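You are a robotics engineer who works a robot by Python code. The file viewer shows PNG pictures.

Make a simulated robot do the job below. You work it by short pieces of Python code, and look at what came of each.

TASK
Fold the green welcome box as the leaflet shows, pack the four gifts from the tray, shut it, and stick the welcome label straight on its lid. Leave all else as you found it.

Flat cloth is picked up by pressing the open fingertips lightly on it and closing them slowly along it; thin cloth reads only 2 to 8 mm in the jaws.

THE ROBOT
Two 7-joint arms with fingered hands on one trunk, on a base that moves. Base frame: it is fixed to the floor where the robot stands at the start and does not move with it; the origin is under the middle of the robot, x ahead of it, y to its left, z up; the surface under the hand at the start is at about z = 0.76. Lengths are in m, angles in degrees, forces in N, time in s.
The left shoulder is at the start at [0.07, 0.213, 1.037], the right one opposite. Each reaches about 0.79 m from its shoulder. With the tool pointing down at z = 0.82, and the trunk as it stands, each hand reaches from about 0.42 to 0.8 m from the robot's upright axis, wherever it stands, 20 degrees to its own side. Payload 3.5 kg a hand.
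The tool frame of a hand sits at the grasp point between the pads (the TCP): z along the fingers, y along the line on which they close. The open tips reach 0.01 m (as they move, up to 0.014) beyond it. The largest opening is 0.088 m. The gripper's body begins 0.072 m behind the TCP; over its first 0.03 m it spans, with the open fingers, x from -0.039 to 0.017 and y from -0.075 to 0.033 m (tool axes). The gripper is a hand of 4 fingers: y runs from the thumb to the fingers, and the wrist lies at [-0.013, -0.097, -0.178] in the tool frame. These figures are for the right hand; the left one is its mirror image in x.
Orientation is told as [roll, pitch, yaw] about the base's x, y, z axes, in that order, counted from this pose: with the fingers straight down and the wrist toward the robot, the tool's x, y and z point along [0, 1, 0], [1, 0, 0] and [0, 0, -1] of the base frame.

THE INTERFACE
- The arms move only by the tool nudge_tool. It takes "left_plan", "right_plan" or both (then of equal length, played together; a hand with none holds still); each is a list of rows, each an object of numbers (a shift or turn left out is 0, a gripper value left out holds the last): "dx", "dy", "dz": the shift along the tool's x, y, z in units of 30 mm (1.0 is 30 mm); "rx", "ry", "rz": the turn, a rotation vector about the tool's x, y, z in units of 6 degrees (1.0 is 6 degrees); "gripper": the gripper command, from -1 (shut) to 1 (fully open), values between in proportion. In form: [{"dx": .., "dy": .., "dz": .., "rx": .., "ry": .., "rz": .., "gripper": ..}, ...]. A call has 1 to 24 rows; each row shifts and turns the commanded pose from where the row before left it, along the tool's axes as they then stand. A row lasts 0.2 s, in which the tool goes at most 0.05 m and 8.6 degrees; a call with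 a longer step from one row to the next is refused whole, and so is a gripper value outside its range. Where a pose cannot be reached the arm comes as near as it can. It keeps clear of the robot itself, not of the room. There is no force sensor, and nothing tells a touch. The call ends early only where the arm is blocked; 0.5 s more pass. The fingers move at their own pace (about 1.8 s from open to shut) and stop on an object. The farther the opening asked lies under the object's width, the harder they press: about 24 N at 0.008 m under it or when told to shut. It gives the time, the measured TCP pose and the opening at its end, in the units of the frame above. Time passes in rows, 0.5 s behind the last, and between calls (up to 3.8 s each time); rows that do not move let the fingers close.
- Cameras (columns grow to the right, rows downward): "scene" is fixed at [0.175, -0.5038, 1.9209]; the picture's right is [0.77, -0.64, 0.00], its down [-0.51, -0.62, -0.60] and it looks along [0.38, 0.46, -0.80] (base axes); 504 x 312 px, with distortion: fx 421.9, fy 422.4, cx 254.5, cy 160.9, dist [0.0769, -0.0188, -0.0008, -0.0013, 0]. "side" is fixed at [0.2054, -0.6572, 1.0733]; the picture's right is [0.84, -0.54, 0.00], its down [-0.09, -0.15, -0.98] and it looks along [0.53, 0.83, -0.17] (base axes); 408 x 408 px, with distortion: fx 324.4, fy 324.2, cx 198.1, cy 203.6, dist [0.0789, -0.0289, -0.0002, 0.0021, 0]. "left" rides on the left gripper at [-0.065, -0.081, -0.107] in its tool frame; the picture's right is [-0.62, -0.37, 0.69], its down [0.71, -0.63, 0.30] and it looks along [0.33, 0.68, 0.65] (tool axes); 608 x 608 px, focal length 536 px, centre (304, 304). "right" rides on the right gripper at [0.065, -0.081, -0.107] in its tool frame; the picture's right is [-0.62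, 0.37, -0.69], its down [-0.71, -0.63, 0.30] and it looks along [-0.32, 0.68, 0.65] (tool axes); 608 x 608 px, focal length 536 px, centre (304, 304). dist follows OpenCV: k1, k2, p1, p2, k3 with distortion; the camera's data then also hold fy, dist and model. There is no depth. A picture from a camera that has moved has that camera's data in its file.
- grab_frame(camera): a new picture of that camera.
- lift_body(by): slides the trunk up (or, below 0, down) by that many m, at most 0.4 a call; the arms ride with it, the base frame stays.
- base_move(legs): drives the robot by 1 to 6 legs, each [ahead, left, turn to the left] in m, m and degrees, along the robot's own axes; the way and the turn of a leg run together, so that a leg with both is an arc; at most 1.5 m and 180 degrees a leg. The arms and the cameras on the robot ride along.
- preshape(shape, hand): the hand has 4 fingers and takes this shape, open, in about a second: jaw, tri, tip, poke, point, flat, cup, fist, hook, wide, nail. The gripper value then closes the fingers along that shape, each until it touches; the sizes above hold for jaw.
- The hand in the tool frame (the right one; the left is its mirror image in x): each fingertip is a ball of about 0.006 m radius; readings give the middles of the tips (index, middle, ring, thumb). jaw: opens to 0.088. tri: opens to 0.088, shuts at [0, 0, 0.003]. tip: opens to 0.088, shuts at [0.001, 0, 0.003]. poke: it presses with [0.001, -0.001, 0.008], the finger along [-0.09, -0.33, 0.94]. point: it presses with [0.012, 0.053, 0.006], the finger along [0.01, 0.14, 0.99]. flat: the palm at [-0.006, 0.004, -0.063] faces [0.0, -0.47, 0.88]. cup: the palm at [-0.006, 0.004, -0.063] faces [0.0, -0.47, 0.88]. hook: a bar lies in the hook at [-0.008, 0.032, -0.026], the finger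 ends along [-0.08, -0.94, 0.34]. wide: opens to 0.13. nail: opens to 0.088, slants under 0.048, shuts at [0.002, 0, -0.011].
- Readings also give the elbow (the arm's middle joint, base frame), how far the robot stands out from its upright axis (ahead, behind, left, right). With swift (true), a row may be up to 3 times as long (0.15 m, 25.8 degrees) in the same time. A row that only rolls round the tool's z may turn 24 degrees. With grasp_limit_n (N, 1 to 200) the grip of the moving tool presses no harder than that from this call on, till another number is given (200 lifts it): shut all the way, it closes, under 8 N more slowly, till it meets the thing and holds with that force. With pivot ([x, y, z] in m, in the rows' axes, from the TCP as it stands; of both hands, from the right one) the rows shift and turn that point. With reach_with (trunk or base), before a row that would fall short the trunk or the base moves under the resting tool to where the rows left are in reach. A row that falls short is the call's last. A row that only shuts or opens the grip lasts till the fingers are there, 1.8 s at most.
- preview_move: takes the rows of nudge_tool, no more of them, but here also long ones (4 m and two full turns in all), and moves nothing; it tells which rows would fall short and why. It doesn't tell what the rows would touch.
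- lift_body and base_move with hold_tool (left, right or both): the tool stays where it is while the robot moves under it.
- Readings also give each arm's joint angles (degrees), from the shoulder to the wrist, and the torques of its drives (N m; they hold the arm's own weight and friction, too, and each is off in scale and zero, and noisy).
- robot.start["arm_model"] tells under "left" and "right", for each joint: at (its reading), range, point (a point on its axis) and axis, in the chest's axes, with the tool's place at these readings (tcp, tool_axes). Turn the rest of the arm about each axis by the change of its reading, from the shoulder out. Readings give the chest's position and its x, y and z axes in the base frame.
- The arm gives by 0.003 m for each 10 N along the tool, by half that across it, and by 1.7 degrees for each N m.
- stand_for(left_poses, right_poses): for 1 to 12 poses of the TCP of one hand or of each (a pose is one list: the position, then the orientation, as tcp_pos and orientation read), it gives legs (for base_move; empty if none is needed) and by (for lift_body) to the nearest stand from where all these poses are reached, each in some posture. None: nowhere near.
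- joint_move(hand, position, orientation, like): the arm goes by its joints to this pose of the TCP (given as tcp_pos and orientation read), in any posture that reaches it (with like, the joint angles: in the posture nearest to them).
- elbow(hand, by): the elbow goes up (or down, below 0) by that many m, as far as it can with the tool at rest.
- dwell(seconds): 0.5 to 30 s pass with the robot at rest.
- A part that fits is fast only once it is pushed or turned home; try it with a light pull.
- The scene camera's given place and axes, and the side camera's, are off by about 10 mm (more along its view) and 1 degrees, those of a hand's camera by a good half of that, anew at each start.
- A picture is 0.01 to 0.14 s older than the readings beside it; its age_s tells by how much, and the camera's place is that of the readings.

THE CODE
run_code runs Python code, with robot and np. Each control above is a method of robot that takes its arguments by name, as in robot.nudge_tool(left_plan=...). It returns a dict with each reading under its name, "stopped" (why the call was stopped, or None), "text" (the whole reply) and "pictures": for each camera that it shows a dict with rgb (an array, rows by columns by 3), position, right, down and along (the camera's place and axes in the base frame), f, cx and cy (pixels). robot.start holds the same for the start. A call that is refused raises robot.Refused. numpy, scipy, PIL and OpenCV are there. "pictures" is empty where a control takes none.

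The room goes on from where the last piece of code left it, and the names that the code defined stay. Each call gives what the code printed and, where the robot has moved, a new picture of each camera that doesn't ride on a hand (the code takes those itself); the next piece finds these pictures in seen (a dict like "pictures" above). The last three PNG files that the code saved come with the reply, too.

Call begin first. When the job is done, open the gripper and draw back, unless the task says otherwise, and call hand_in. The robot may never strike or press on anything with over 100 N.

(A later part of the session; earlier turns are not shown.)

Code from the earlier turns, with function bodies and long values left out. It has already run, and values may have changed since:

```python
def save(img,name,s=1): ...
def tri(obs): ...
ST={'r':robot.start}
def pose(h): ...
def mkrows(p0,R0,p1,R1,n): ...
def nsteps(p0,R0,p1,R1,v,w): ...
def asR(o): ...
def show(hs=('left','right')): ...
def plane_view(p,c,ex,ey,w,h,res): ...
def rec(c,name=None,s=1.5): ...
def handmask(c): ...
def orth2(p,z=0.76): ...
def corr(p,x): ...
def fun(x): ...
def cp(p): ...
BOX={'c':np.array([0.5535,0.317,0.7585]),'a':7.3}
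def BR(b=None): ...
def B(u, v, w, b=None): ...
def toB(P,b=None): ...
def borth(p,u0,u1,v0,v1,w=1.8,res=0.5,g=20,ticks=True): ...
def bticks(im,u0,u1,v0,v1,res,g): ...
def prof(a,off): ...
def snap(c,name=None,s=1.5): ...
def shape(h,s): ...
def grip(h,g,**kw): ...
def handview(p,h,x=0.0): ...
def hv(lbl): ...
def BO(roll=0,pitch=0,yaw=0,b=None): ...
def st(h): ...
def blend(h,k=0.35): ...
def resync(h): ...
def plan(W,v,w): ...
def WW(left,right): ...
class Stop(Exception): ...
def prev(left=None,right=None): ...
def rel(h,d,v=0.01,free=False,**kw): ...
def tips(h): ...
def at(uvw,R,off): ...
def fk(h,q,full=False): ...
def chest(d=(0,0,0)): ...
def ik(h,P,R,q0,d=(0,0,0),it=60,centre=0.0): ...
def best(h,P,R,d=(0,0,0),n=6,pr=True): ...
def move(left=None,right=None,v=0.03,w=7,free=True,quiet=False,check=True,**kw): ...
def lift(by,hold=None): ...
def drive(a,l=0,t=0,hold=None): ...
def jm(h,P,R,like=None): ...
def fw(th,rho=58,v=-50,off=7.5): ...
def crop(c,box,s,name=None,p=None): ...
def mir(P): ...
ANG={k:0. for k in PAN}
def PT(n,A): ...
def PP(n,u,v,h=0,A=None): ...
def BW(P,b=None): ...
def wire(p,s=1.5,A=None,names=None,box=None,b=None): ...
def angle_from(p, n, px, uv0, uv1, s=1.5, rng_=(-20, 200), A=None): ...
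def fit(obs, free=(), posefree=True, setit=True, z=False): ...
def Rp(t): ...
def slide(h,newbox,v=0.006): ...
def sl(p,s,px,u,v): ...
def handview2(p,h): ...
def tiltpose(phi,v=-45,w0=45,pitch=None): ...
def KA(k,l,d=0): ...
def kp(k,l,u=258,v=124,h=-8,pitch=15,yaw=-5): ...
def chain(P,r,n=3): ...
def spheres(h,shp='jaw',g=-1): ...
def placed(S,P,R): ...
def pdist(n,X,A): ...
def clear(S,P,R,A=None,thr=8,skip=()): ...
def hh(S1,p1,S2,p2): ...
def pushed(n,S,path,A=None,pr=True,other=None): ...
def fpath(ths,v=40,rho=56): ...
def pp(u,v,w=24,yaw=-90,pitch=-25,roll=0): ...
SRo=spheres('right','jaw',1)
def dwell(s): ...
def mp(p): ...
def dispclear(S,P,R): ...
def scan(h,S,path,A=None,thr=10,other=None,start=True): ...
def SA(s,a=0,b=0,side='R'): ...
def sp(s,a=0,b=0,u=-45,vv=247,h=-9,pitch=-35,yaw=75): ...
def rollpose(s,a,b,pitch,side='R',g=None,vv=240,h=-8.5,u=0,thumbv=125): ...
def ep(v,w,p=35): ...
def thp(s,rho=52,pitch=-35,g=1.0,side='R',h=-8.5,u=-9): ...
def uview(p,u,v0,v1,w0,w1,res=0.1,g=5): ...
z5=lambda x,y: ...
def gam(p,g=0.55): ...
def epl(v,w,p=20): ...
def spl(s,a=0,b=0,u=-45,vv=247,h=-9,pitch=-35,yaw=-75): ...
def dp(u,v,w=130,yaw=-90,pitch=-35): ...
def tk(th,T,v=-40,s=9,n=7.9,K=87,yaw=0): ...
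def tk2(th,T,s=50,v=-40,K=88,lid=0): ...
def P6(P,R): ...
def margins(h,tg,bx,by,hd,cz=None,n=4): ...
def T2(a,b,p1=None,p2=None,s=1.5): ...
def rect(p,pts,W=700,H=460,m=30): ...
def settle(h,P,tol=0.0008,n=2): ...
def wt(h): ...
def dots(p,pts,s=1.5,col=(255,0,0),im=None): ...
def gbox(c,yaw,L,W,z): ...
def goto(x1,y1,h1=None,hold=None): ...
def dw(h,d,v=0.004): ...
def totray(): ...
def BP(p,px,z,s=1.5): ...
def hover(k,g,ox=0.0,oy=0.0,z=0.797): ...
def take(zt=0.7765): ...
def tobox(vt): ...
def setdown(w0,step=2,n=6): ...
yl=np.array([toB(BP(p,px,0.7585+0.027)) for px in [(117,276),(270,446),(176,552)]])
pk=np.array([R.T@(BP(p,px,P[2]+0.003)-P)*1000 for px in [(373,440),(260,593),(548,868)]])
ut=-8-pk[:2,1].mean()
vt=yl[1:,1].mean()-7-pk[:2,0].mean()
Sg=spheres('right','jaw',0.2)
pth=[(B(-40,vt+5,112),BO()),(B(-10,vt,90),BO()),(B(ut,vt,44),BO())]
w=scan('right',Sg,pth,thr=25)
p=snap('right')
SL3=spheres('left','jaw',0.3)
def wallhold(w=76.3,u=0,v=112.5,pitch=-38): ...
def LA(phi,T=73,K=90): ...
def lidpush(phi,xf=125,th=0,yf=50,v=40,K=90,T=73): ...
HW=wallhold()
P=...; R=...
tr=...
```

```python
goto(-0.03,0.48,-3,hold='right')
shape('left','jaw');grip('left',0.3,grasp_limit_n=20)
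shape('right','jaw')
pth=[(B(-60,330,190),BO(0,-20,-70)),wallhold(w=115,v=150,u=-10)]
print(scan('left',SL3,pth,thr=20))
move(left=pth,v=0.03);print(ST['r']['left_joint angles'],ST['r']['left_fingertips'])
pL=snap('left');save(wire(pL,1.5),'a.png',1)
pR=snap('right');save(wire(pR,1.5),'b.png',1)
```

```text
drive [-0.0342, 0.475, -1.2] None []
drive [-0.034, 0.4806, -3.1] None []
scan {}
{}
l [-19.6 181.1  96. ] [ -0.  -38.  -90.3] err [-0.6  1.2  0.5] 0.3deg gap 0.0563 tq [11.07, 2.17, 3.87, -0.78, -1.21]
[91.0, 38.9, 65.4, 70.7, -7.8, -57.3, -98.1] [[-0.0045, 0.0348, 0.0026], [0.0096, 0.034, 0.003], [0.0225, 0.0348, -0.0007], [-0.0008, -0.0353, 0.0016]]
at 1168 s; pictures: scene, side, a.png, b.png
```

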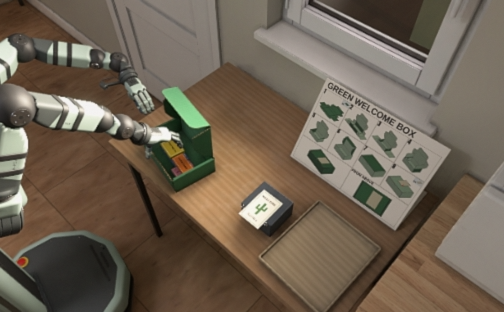

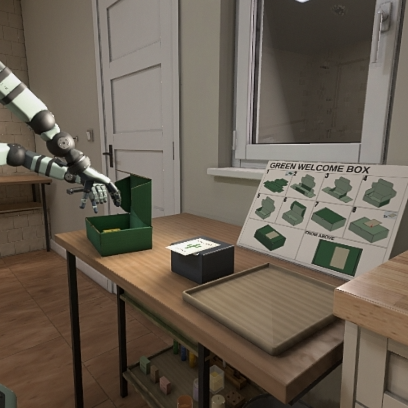

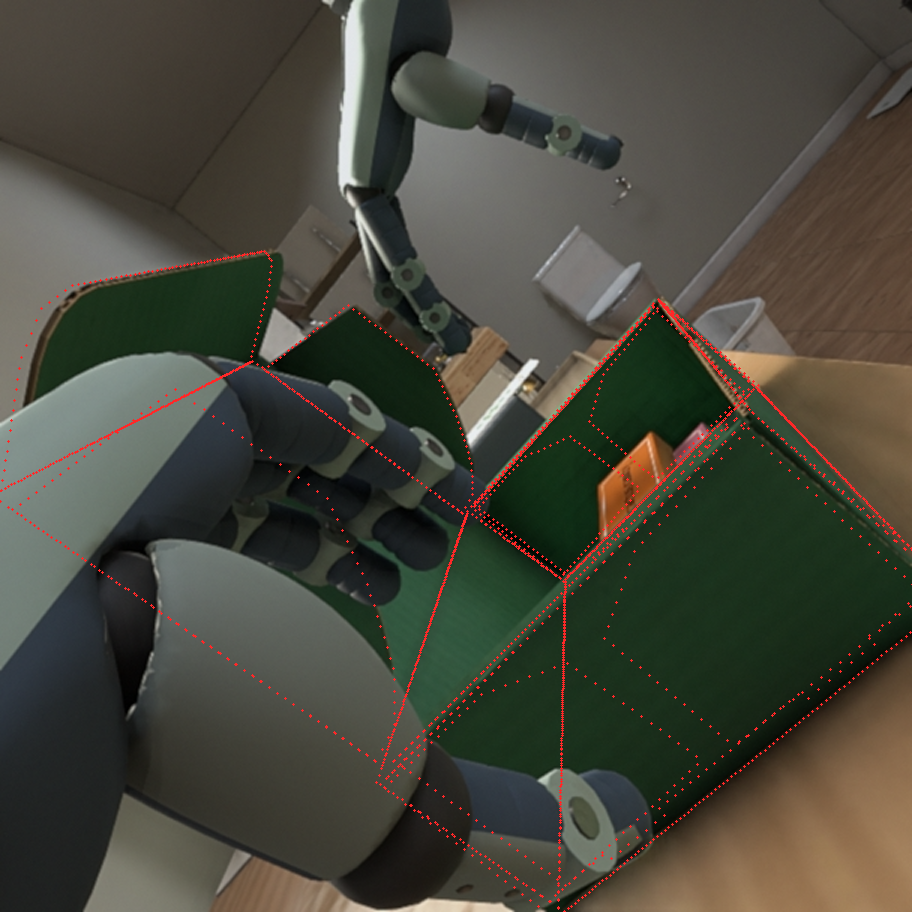

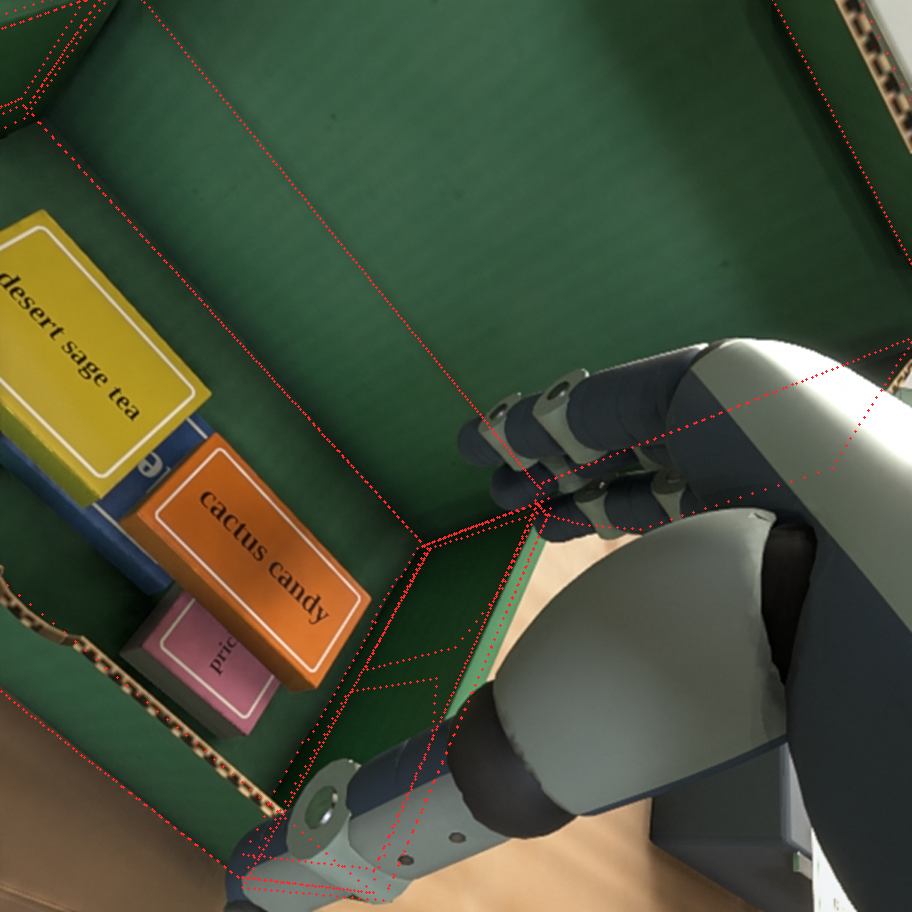

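```python
move(right=(B(-75,40,165),BO(0,0,12)),v=0.02)
move(left=wallhold(w=90,v=114),v=0.01)
pR=snap('right');im=wire(pR,1.5);save(dots(pR,wt('left'),col=(0,255,255),im=np.ascontiguousarray(im)),'b.png',1)
pL=snap('left');save(wire(pL,1.5),'a.png',1)
print(tips('left'))
```

```text
r [-73.2  41.3 162.8] [-0.1  0.  11.9] err [ 1.8  1.3 -2.2] 0.1deg gap 0.0865 tq [14.54, 3.75, -0.39, -4.17, -0.05]
l [-10.7 144.1  70.7] [  0.  -38.  -90.1] err [-1.7  0.3  0.2] 0.1deg gap 0.0563 tq [11.27, 2.4, 3.58, -0.65, -1.32]
[[-15.3 115.1  90.1]
 [ -1.2 115.5  89.3]
 [ 11.7 117.1  92.7]
 [-11.5 171.   47.7]]
at 1170 s; pictures: scene, side, b.png, a.png
```

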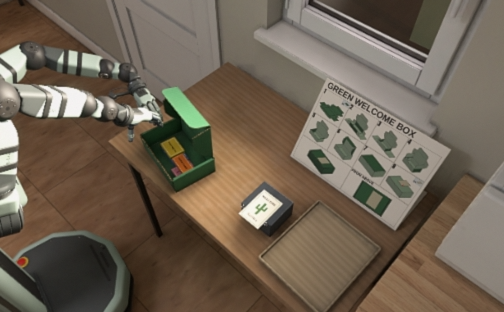

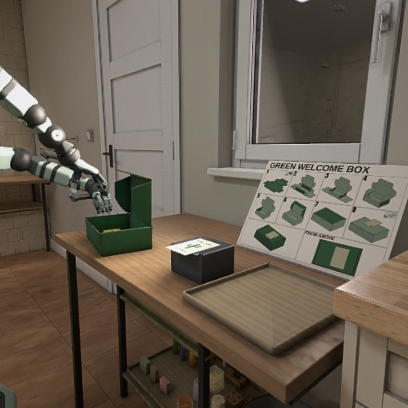

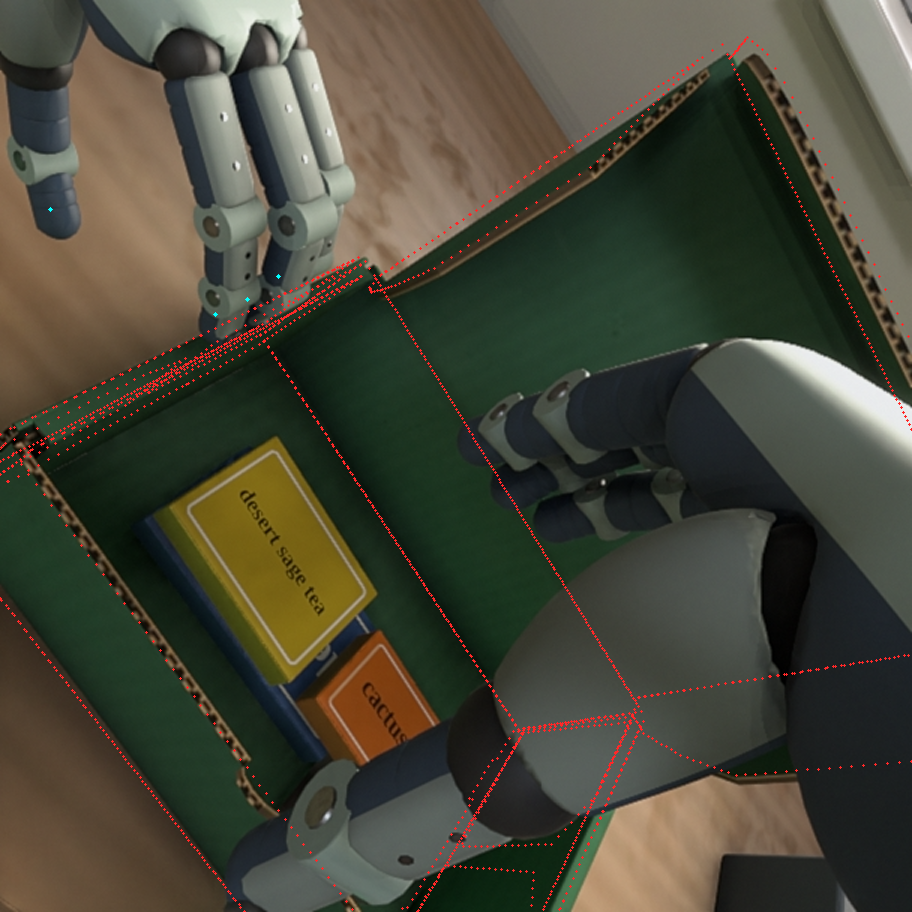

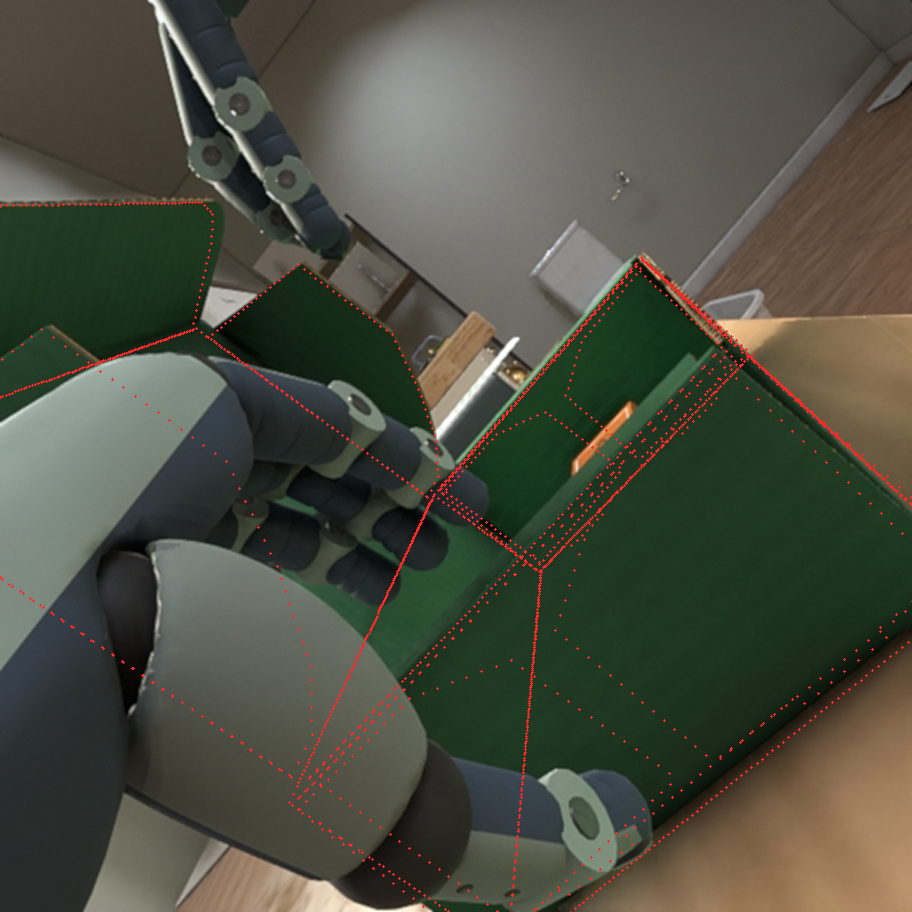

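```python
rel('left',[0,-3,-5],v=0.003)
BOX['c']=B(0,-2,0);print(tips('left'))
for i in range(5):
    rel('left',[0,0,-4],v=0.003)
print(tips('left'))
pR=snap('right');im=wire(pR,1.5);save(dots(pR,wt('left'),col=(0,255,255),im=np.ascontiguousarray(im)),'b.png',1)
pL=snap('left');save(wire(pL,1.5),'a.png',1)
```

```text
l [-10.3 140.1  64.6] [  0.  -38.  -90.1] err [-0.7 -0.9 -1. ] 0.1deg gap 0.0563 tq [11.34, 2.51, 3.62, -0.65, -1.36]
[[-14.8 113.   84. ]
 [ -0.7 113.4  83.2]
 [ 12.2 115.   86.6]
 [-11.  168.9  41.6]]
l [ -9.7 142.7  61.4] [  0.  -38.  -90.1] err [-0.1 -0.2 -0.2] 0.1deg gap 0.0566 tq [10.87, 1.7, 3.62, -1.4, -1.3]
l [ -8.2 143.8  59.2] [  0.2 -38.2 -90.2] err [1.4 0.9 1.6] 0.3deg gap 0.0572 tq [9.87, 1.88, 2.78, -1.12, -0.76]
l [ -9.2 143.6  57.8] [  0.6 -38.7 -90.5] err [0.4 0.7 4.2] 0.8deg gap 0.0572 tq [7.77, 1.96, 0.81, -0.93, 0.28]
l [ -7.7 142.5  58.2] [  0.9 -39.1 -90.7] err [ 1.9 -0.4  8.6] 1.3deg gap 0.0571 tq [5.97, 1.67, -1.1, -1.77, 1.24]
l [ -9.3 142.5  56.4] [  1.3 -39.5 -91.2] err [ 0.3 -0.4 10.8] 1.8deg gap 0.0579 tq [4.49, 1.71, -2.43, -1.98, 2.07]
[[-15.  111.2  77.6]
 [ -0.5 112.   77.8]
 [ 12.6 116.   79.5]
 [ -9.5 168.7  32.7]]
at 1175 s; pictures: scene, side, b.png, a.png
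```

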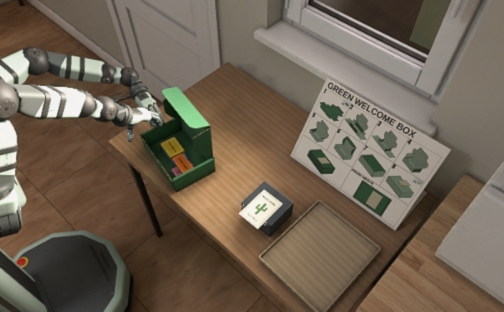

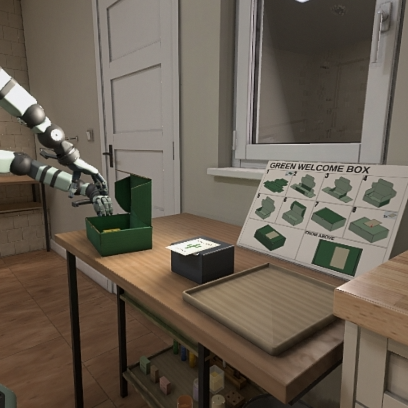

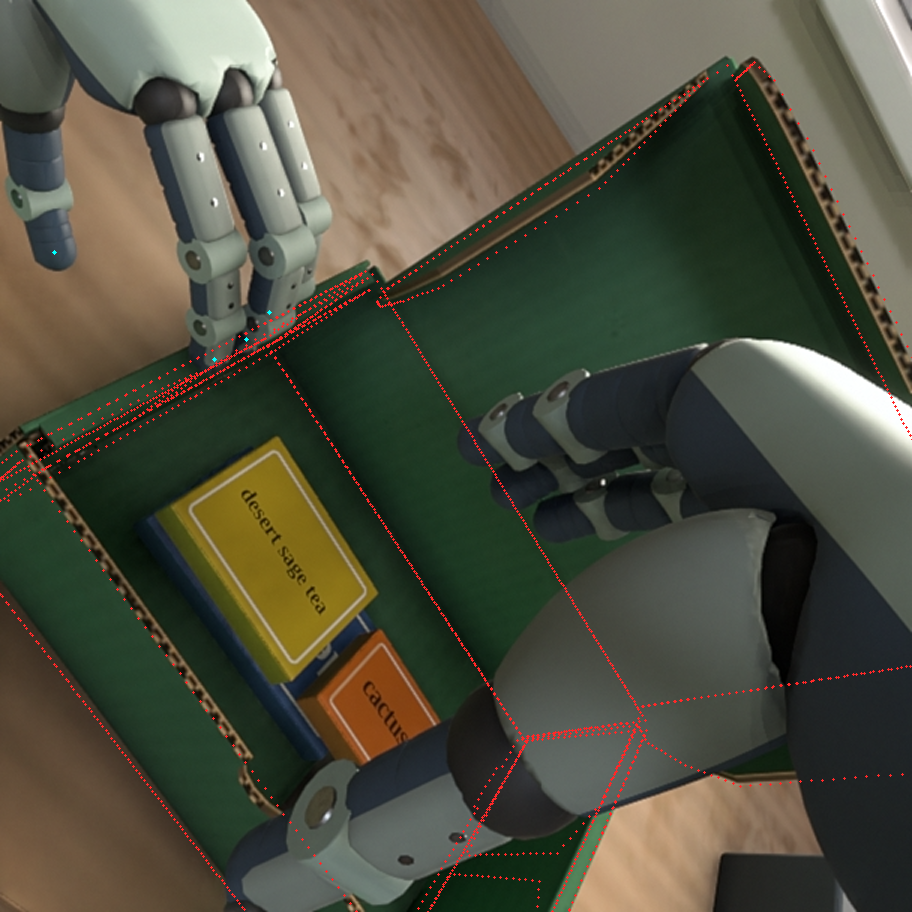

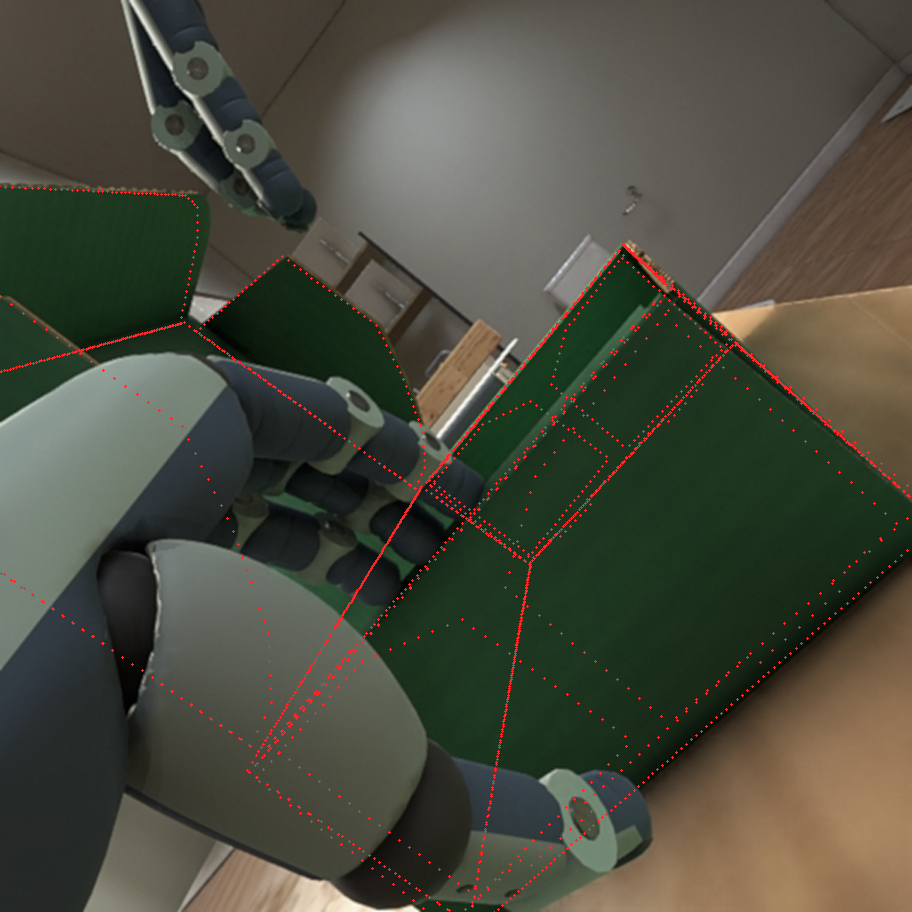

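```python
ANG.update(K=87,lid=0,T=73)
P0=(B(48,40,209),BO(0,0,0))
ap=[(B(-60,40,260),BO(0,0,0)),(B(-20,40,285),BO(0,0,0)),(B(47,40,275),BO(0,0,0)),P0]
scan('right',SRo,ap,thr=12,other=(SL3,pose('left')))
arc=[]
for phi,xf,th,K in [(90,136,0,88),(82,133,0,90),(74,130,0,91),(66,127,-1,91),(58,125,-2,91),(50,124,-4,91),(42,123,-6,91),(35,122,-8,91),(28,122,-10,91)]:
    (P,R),A=lidpush(phi,xf,th,K=K);arc.append((P,R))
    print(phi,toB(P).round(),clear(SRo,P,R,A,thr=8),'| L',[c for c in clear(SL3,*pose('left'),A,thr=10) if c[0] in 'Dl'])
prev(right=ap+arc[::2])
```

```text
scan {'lid/mid': (9.0, 3), 'T/mid': (9.0, 3), 'lid/index': (1.0, 3), 'T/index': (1.0, 3)}
90 [ 34.  40. 209.] ['lid/index -3', 'T/index -3'] | L []
82 [ 13.  40. 206.] ['lid/index -2', 'T/index -2'] | L []
74 [ -5.  40. 201.] ['lid/index -1', 'T/index -1'] | L []
66 [-22.  40. 192.] ['lid/index 0', 'T/index 1'] | L []
58 [-37.  40. 182.] ['lid/mid 0', 'T/index 3'] | L []
50 [-51.  40. 170.] ['lid/mid 0', 'T/index 5'] | L []
42 [-63.  40. 156.] ['lid/mid 0', 'T/index 7'] | L ['DL/ring 10']
35 [-72.  40. 143.] ['lid/mid 0'] | L ['DL/mid 8']
28 [-81.  40. 129.] ['lid/mid 0'] | L ['DL/mid 7']
every row is in reach
right fingertips at the last pose, as now bent (base frame): [[0.506, 0.39, 0.894], [0.506, 0.375, 0.893], [0.505, 0.362, 0.896], [0.408, 0.391, 0.878]]
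at 1175 s; pictures: scene, side
```

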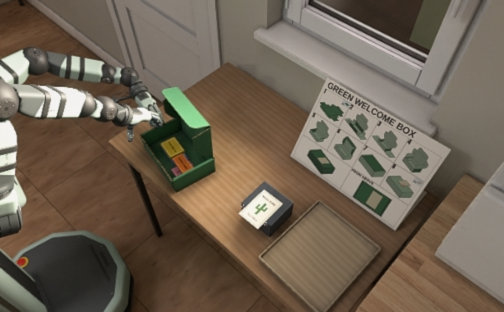

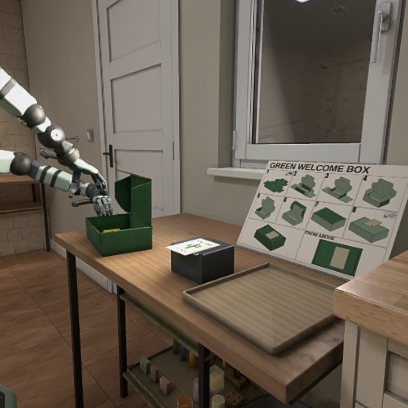

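```python
ap=ap[:2]+[(B(53,40,275),BO(0,0,0)),(B(53,40,209),BO(0,0,0))]
scan('right',SRo,ap,thr=12)
move(right=ap[:3],v=0.02);move(right=ap[3:],v=0.01)
move(right=arc[:4],v=0.006,w=3,free=False)
A=LA(66,73,91)
pR=snap('right');save(wire(pR,1.5,A=A),'b.png',1)
pL=snap('left');save(wire(pL,1.5,A=A),'a.png',1)
crop('side',(60,130,180,270),6,'c.png')
```

```text
scan {'T/thumb': (2.0, 3), 'lid/index': (6.0, 3)}
r [ 50.6  36.7 276.1] [-0.1  0.1  0. ] err [-2.4 -3.3  1.1] 0.1deg gap 0.0865 tq [20.41, 3.94, 0.27, -5.47, 0.06]
r [ 51.8  39.7 210.9] [-0.1  0.   0. ] err [-1.2 -0.3  1.9] 0.1deg gap 0.0865 tq [20.13, 2.61, -0.21, -5.88, 0.01]
r [-20.9  39.4 190.7] [-0. -1.  0.] err [ 0.6 -0.6 -1. ] 0.0deg gap 0.0855 tq [15.55, 3.74, 0.25, -4.31, -0.19]
at 1185 s; pictures: scene, side, b.png, a.png, c.png
```

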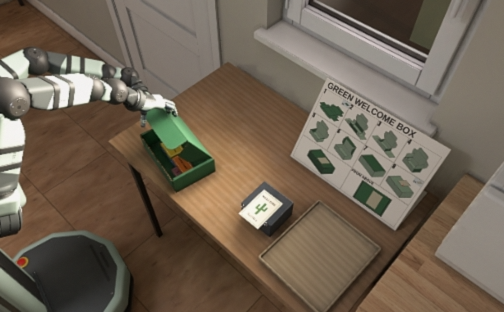

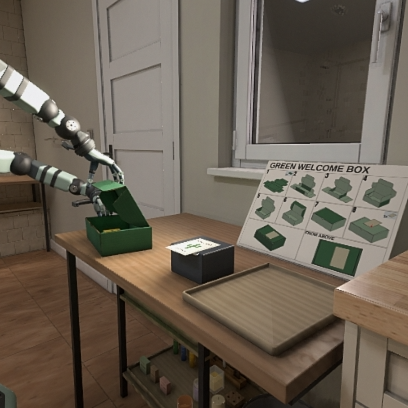

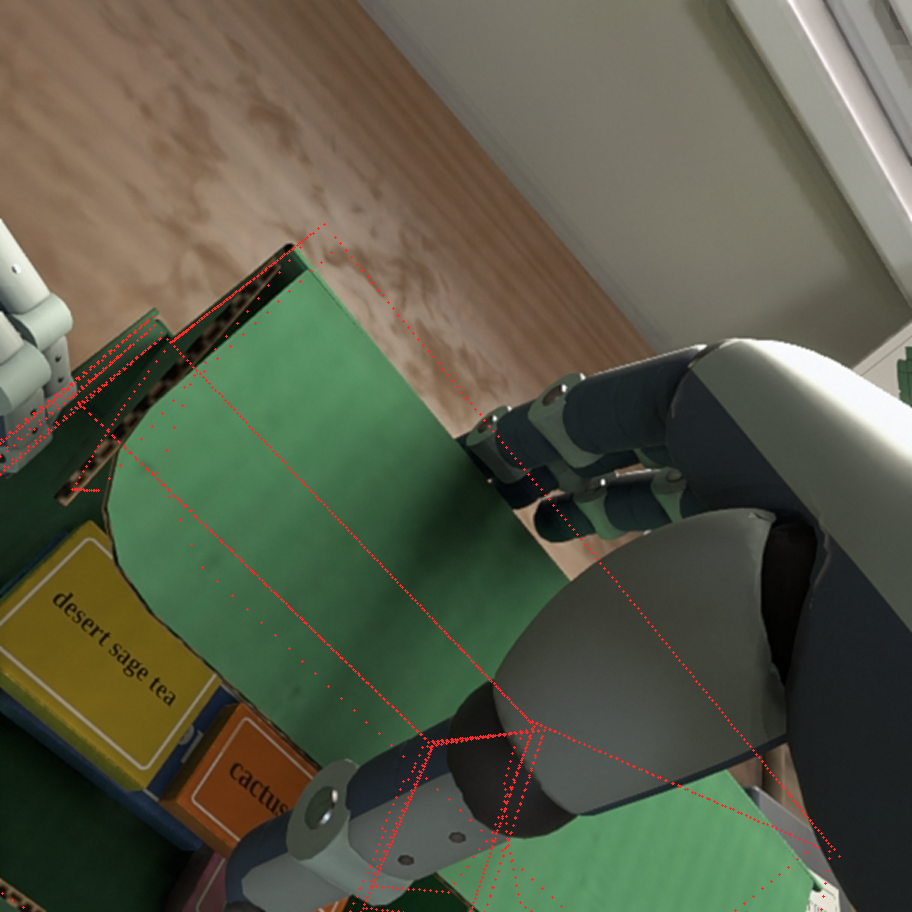

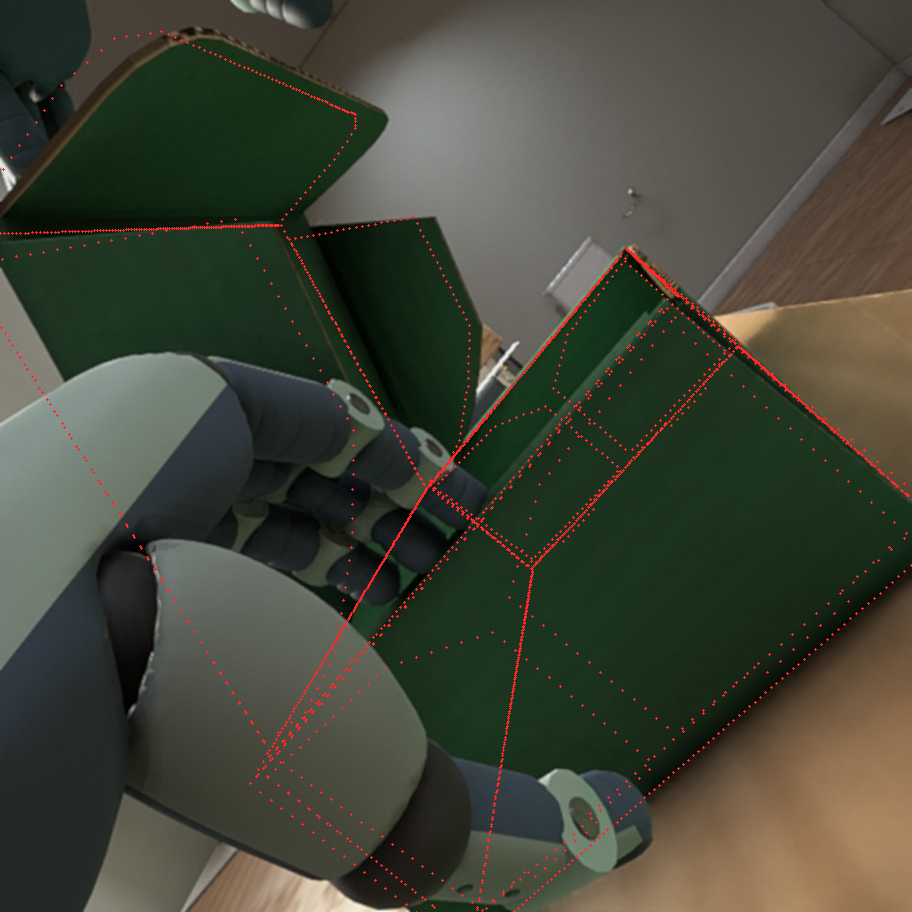

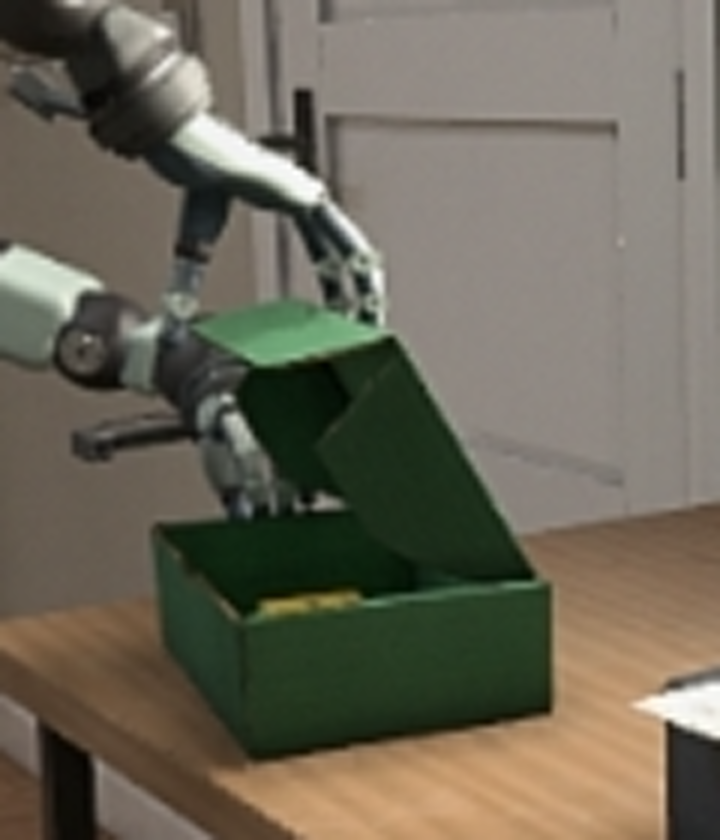

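```python
move(right=arc[4:8],v=0.006,w=3,free=False)
A=LA(33,73,91)
pR=snap('right');save(wire(pR,1.5,A=A),'b.png',1)
pL=snap('left');save(wire(pL,1.5,A=A),'a.png',1)
crop('side',(60,130,180,270),6,'c.png')
```

```text
r [-72.1  41.1 140.3] [ 0.  -8.2  0.1] err [ 0.2  1.1 -2.3] 0.2deg gap 0.085 tq [13.97, 3.31, 0.33, -3.2, 0.2]
at 1188 s; pictures: scene, side, b.png, a.png, c.png
```

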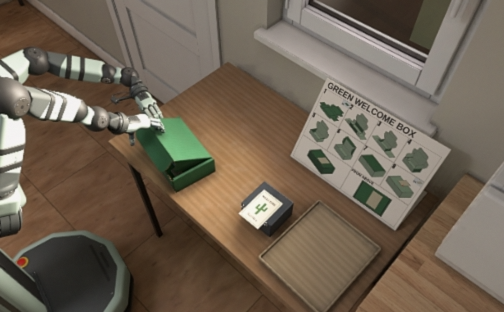

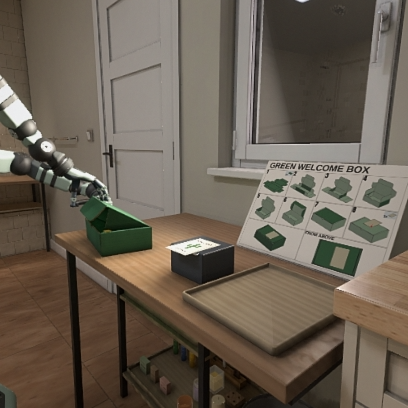

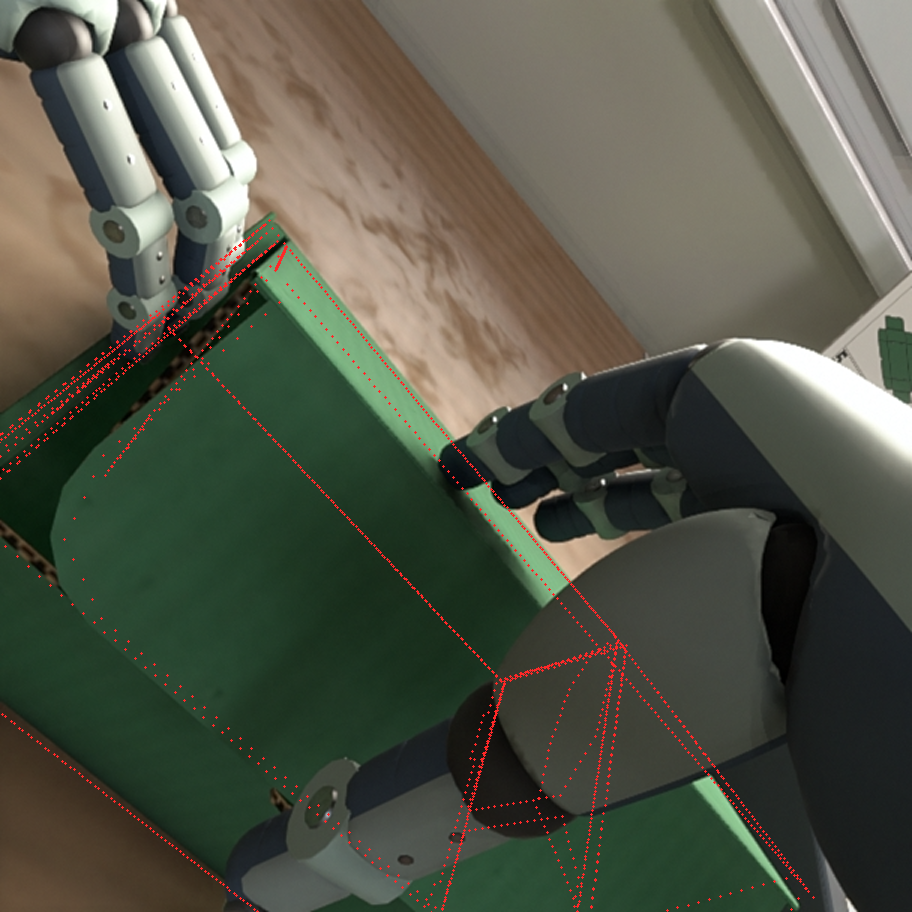

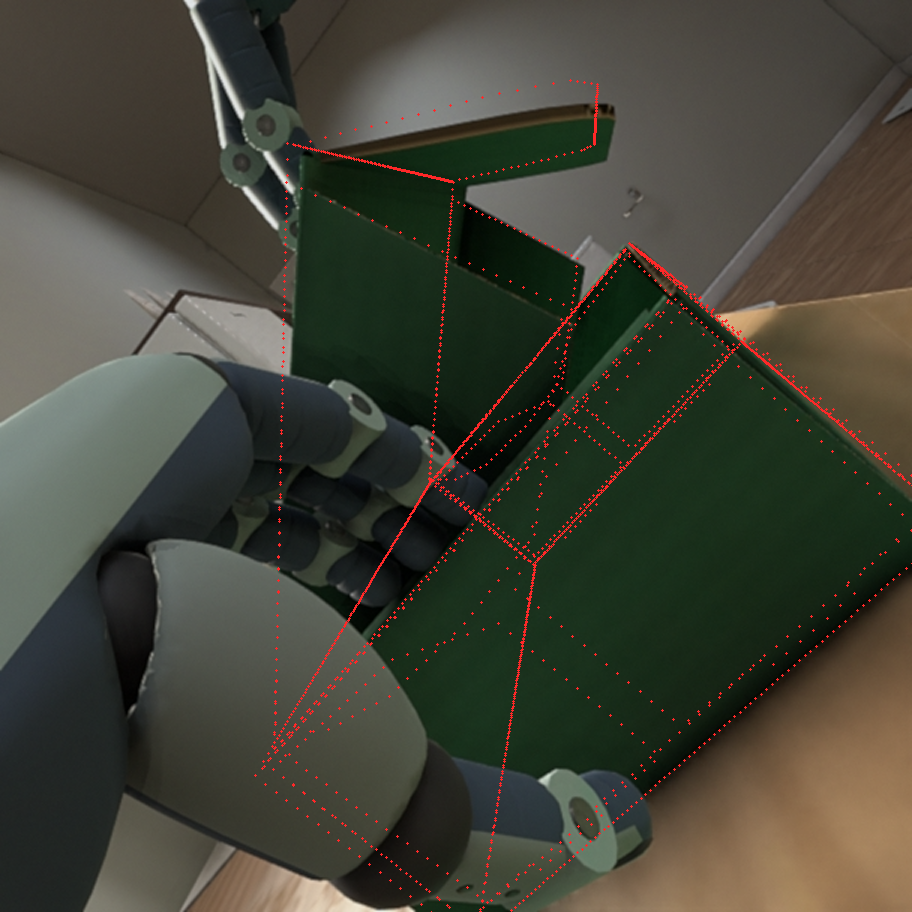

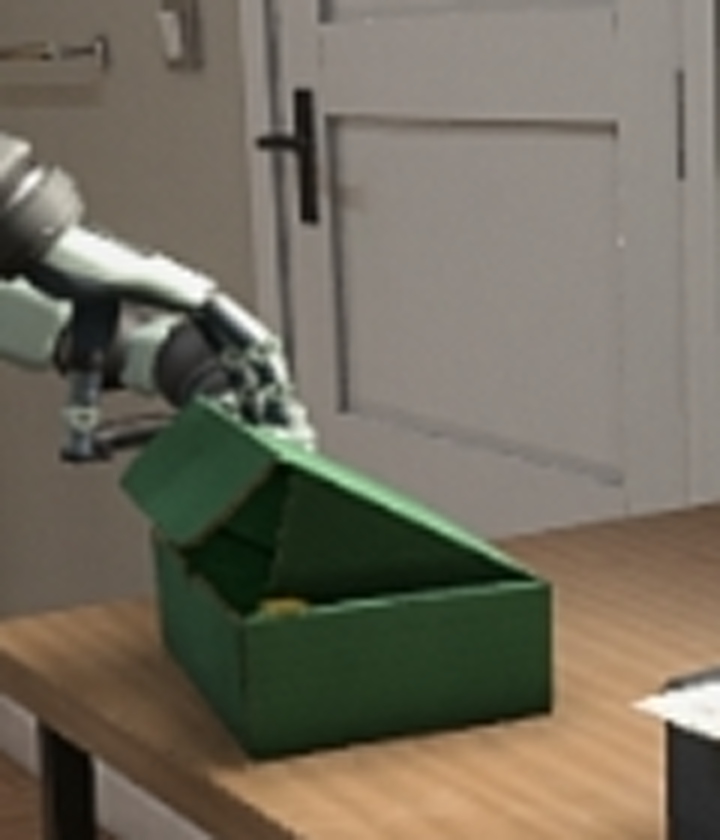

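```python
move(right=[arc[6],arc[5],(B(-40,40,190),BO(0,-3,0)),(B(-35,40,215),BO(0,0,0))],v=0.008,w=3,free=False)
grip('right',-0.1);dwell(0.5);st('right')
A=LA(47,74,87)
pR=snap('right');save(wire(pR,1.5,A=A),'b.png',1)
pL=snap('left');save(wire(pL,1.5,A=A),'a.png',1)
```

```text
r [-35.4  39.1 212.4] [0.1 0.1 0.2] err [-0.4 -0.9 -2.6] 0.3deg gap 0.0858 tq [16.72, 3.75, 0.72, -5.03, 0.11]
r [-35.4  39.1 212.3] [ 0.  -0.1  0.2] tips [[5.0, 25.1, 2.6], [-9.6, 26.4, 3.6], [-23.1, 25.3, 1.0], [1.1, -26.8, 2.7]] tq [16.33, 2.93, 0.63, -5.04, 0.15, 0.46, -0.02]
at 1193 s; pictures: scene, side, b.png, a.png
```

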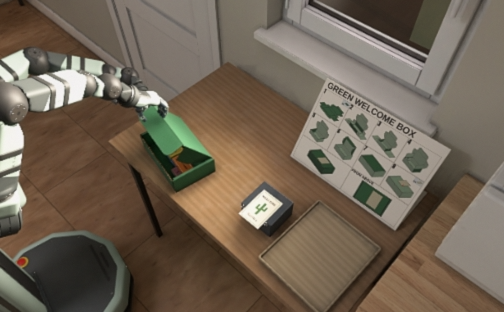

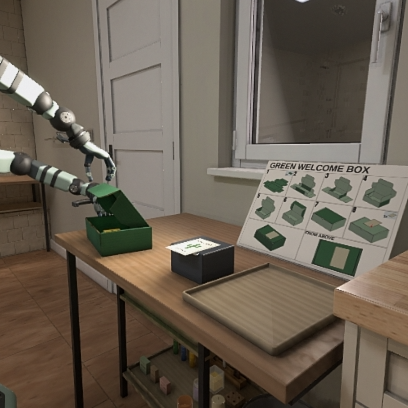

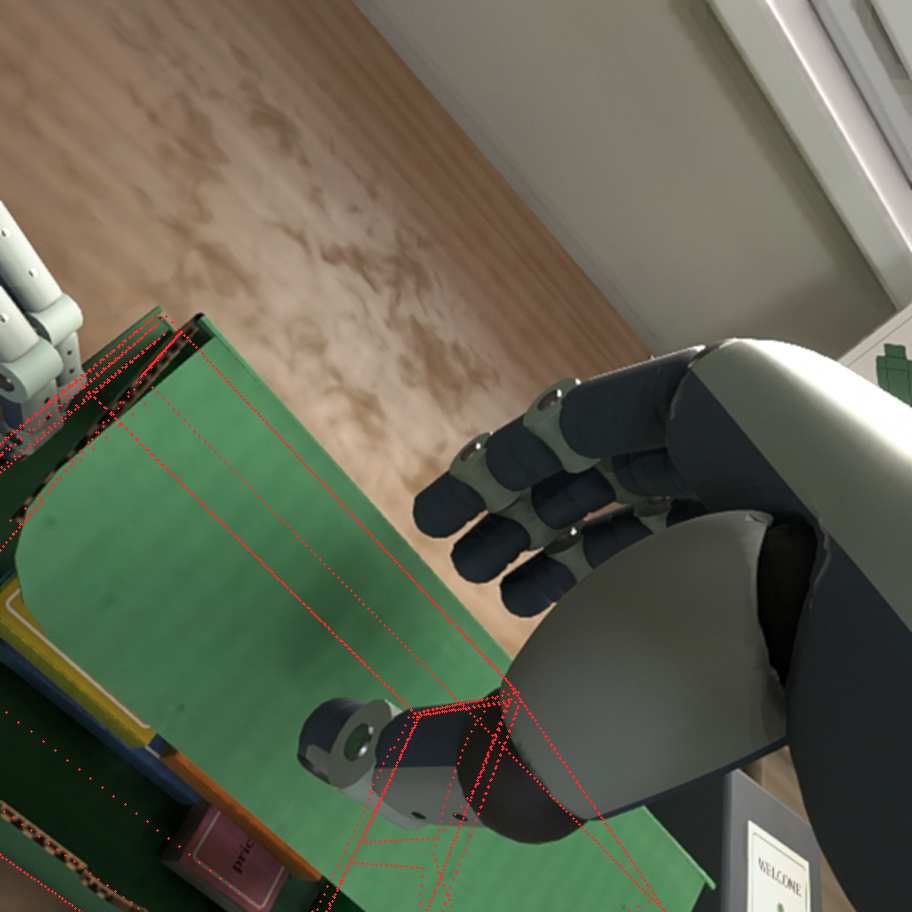

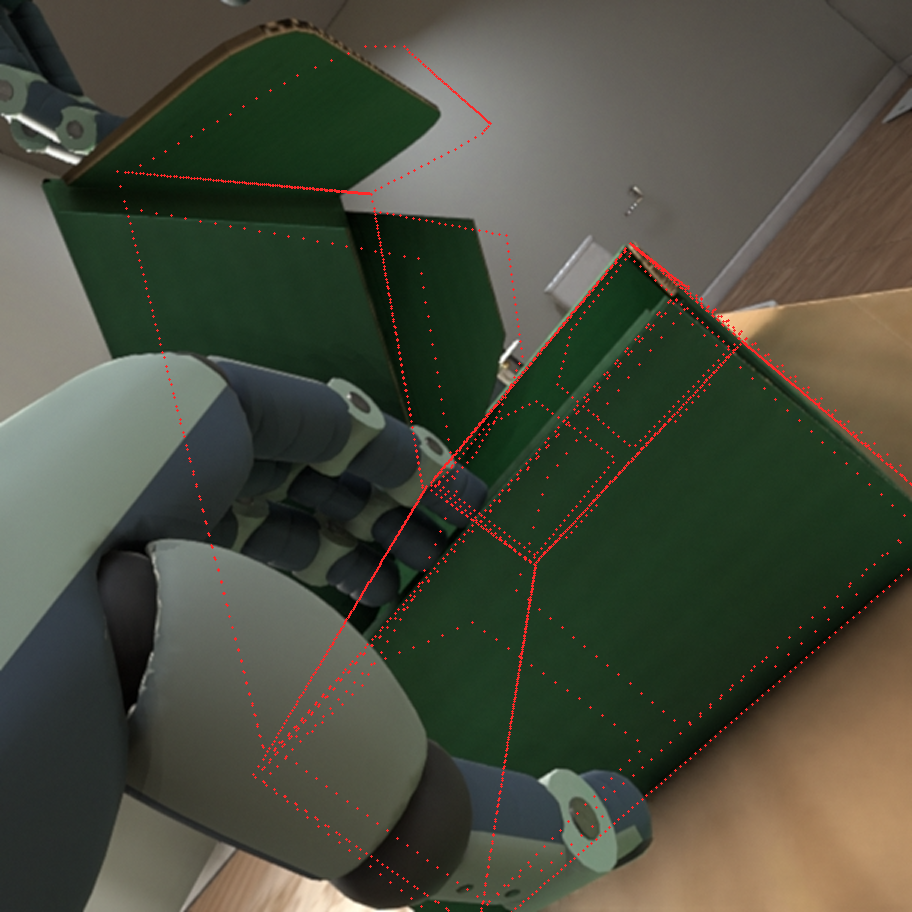

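```python
ANG.update(LA(55,74,88))
fit([(pL,1.5,(46,181),'lid',(288.5,104.5,-1)),(pL,1.5,(473,219),'DR',(261,-164.5)),(pL,1.5,(346,227),'DL',(261,164.5)),(pL,1.5,(380,70),'T',(351.5,80),(351.5,-80)),(pL,1.5,(160,108),'T',(288.5,100),(332,100)),(pR,1.5,(200,316),'lid',(288.5,104.5,-1)),(pR,1.5,(200,765),'T',(351.5,80,-1),(351.5,-80,-1)),(pR,1.5,(713,888),'lid',(288.5,-104.5,-1))],free=['K','lid','T'],posefree=False)
print('phi',180-ANG['K']-ANG['lid'])
SB=spheres('right','jaw',-0.1)
FT=np.array([-9.3,25.8,3.2]);TH=np.array([0.5,-26.6,2.7]);D_=FT[1]-TH[1]
from scipy.optimize import brentq
def tuckpose(phi,T,xf,K=90,v=40,gap=0):
    A=LA(phi,T,K);f=PP('lid',144+xf,v,-8.0,A)
    g=lambda s:np.linalg.norm(PP('T',288.5+s,v,-7.9-gap,A)-f)-D_
    s=brentq(g,-5,75);t=PP('T',288.5+s,v,-7.9-gap,A)
    th=-np.degrees(np.arctan2(f[2]-t[2],f[0]-t[0]));R=BO(0,th,0)
    return at(f,R,np.array([0,FT[1],FT[2]])/1000),A,s,th
for a in [(55,74,126,88),(45,74,125,90),(36,74,123),(31,74,121),(30,85,119),(29,95,117),(28,102,116),(24,102,117),(20,102,119),(17,101,121)]:
    (P,R),A,s,th=tuckpose(*a);X=placed(SB,P,R)
    print(a,toB(P).round(),'pitch %.0f s %.0f'%(th,s),'tip',PP('T',351.5,0,-1.2,A).round()[[0,2]],clear(SB,P,R,A,thr=8),{k:round(pdist('T',v,A).min()) for k,v in X.items() if k in('palm','index','thumb')})
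```

```text
shift(box frame) [0. 0. 0.] a -3.5 {'K': np.float64(89.7), 'lid': np.float64(35.9), 'T': np.float64(76.6)} res [-1.4 -0.6  0.5  0.1  4.7 -0.9 -1.   0.6  3.5  3.8 -2.1  1.4 -6.2]
phi 54.38736918317122
(55, 74, 126, 88) [-14.  40. 185.] pitch 8 s 34 tip [-66. 169.] ['lid/mid 1', 'T/thumb 1'] {'palm': 51, 'index': 13, 'thumb': 1}
(45, 74, 125, 90) [-34.  40. 167.] pitch -1 s 33 tip [-83. 143.] ['lid/mid 1', 'T/thumb 1'] {'palm': 51, 'index': 13, 'thumb': 1}
(36, 74, 123) [-46.  40. 149.] pitch -8 s 32 tip [-93. 118.] ['lid/mid 1', 'T/thumb 0'] {'palm': 51, 'index': 15, 'thumb': 0}
(31, 74, 121) [-51.  40. 138.] pitch -10 s 30 tip [-96. 103.] ['lid/mid 1', 'T/thumb 0'] {'palm': 52, 'index': 17, 'thumb': 0}
(30, 85, 119) [-50.  40. 133.] pitch -17 s 31 tip [-88.  92.] ['lid/mid 1', 'T/thumb 0'] {'palm': 48, 'index': 19, 'thumb': 0}
(29, 95, 117) [-49.  40. 127.] pitch -23 s 33 tip [-79.  83.] ['lid/mid 1', 'T/thumb 0'] {'palm': 45, 'index': 21, 'thumb': 0}
(28, 102, 116) [-48.  40. 123.] pitch -28 s 35 tip [-72.  78.] ['lid/mid 1', 'T/thumb 0'] {'palm': 42, 'index': 21, 'thumb': 0}
(24, 102, 117) [-52.  40. 114.] pitch -34 s 36 tip [-72.  68.] ['lid/mid 1', 'T/thumb 0'] {'palm': 42, 'index': 20, 'thumb': 0}
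(20, 102, 119) [-56.  40. 104.] pitch -41 s 37 tip [-71.  58.] ['F/thumb 8', 'lid/mid 1', 'T/thumb 0'] {'palm': 42, 'index': 18, 'thumb': 0}
(17, 101, 121) [-59.  40.  97.] pitch -46 s 38 tip [-71.  50.] ['F/thumb -1', 'lid/mid 1', 'T/thumb 0'] {'palm': 43, 'index': 16, 'thumb': 0}
at 1193 s; pictures: none, as the robot has not moved
```

```python
seq=[(55,76,122,89.5),(45,76,121),(36,76,119),(32,78,117),(30.5,86,115),(29.5,94,113.5),(29,100,112.5)]
Q=[tuckpose(*a) for a in seq]
print([(round(q[2]),round(q[3])) for q in Q])
move(right=[(Q[0][0][0]+[0,0,0.02],Q[0][0][1]),(Q[0][0][0]+[0,0,0.004],Q[0][0][1])],v=0.008)
move(right=[q[0] for q in Q[1:]],v=0.005,w=2.5,free=False)
A=Q[-1][1]
pR=snap('right');save(wire(pR,1.5,A=A),'b.png',1)
pL=snap('left');save(wire(pL,1.5,A=A),'a.png',1)
crop('side',(60,150,170,270),7,'c.png')
```

```text
[(31, 11), (30, 2), (29, -4), (27, -7), (27, -11), (29, -16), (31, -20)]
r [-13.9  40.8 185.5] [-0.  10.9  0. ] err [-0.9  0.8 -1.6] 0.1deg gap 0.039 tq [19.08, 2.93, 0.3, -5.26, -0.08]
r [-46.6  39.9 126.8] [  0.3 -19.6   0.3] err [-1.2 -0.1  0.5] 0.6deg gap 0.0399 tq [14.5, 3.32, 0.2, -3.83, 0.75]
at 1199 s; pictures: scene, side, b.png, a.png, c.png
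```

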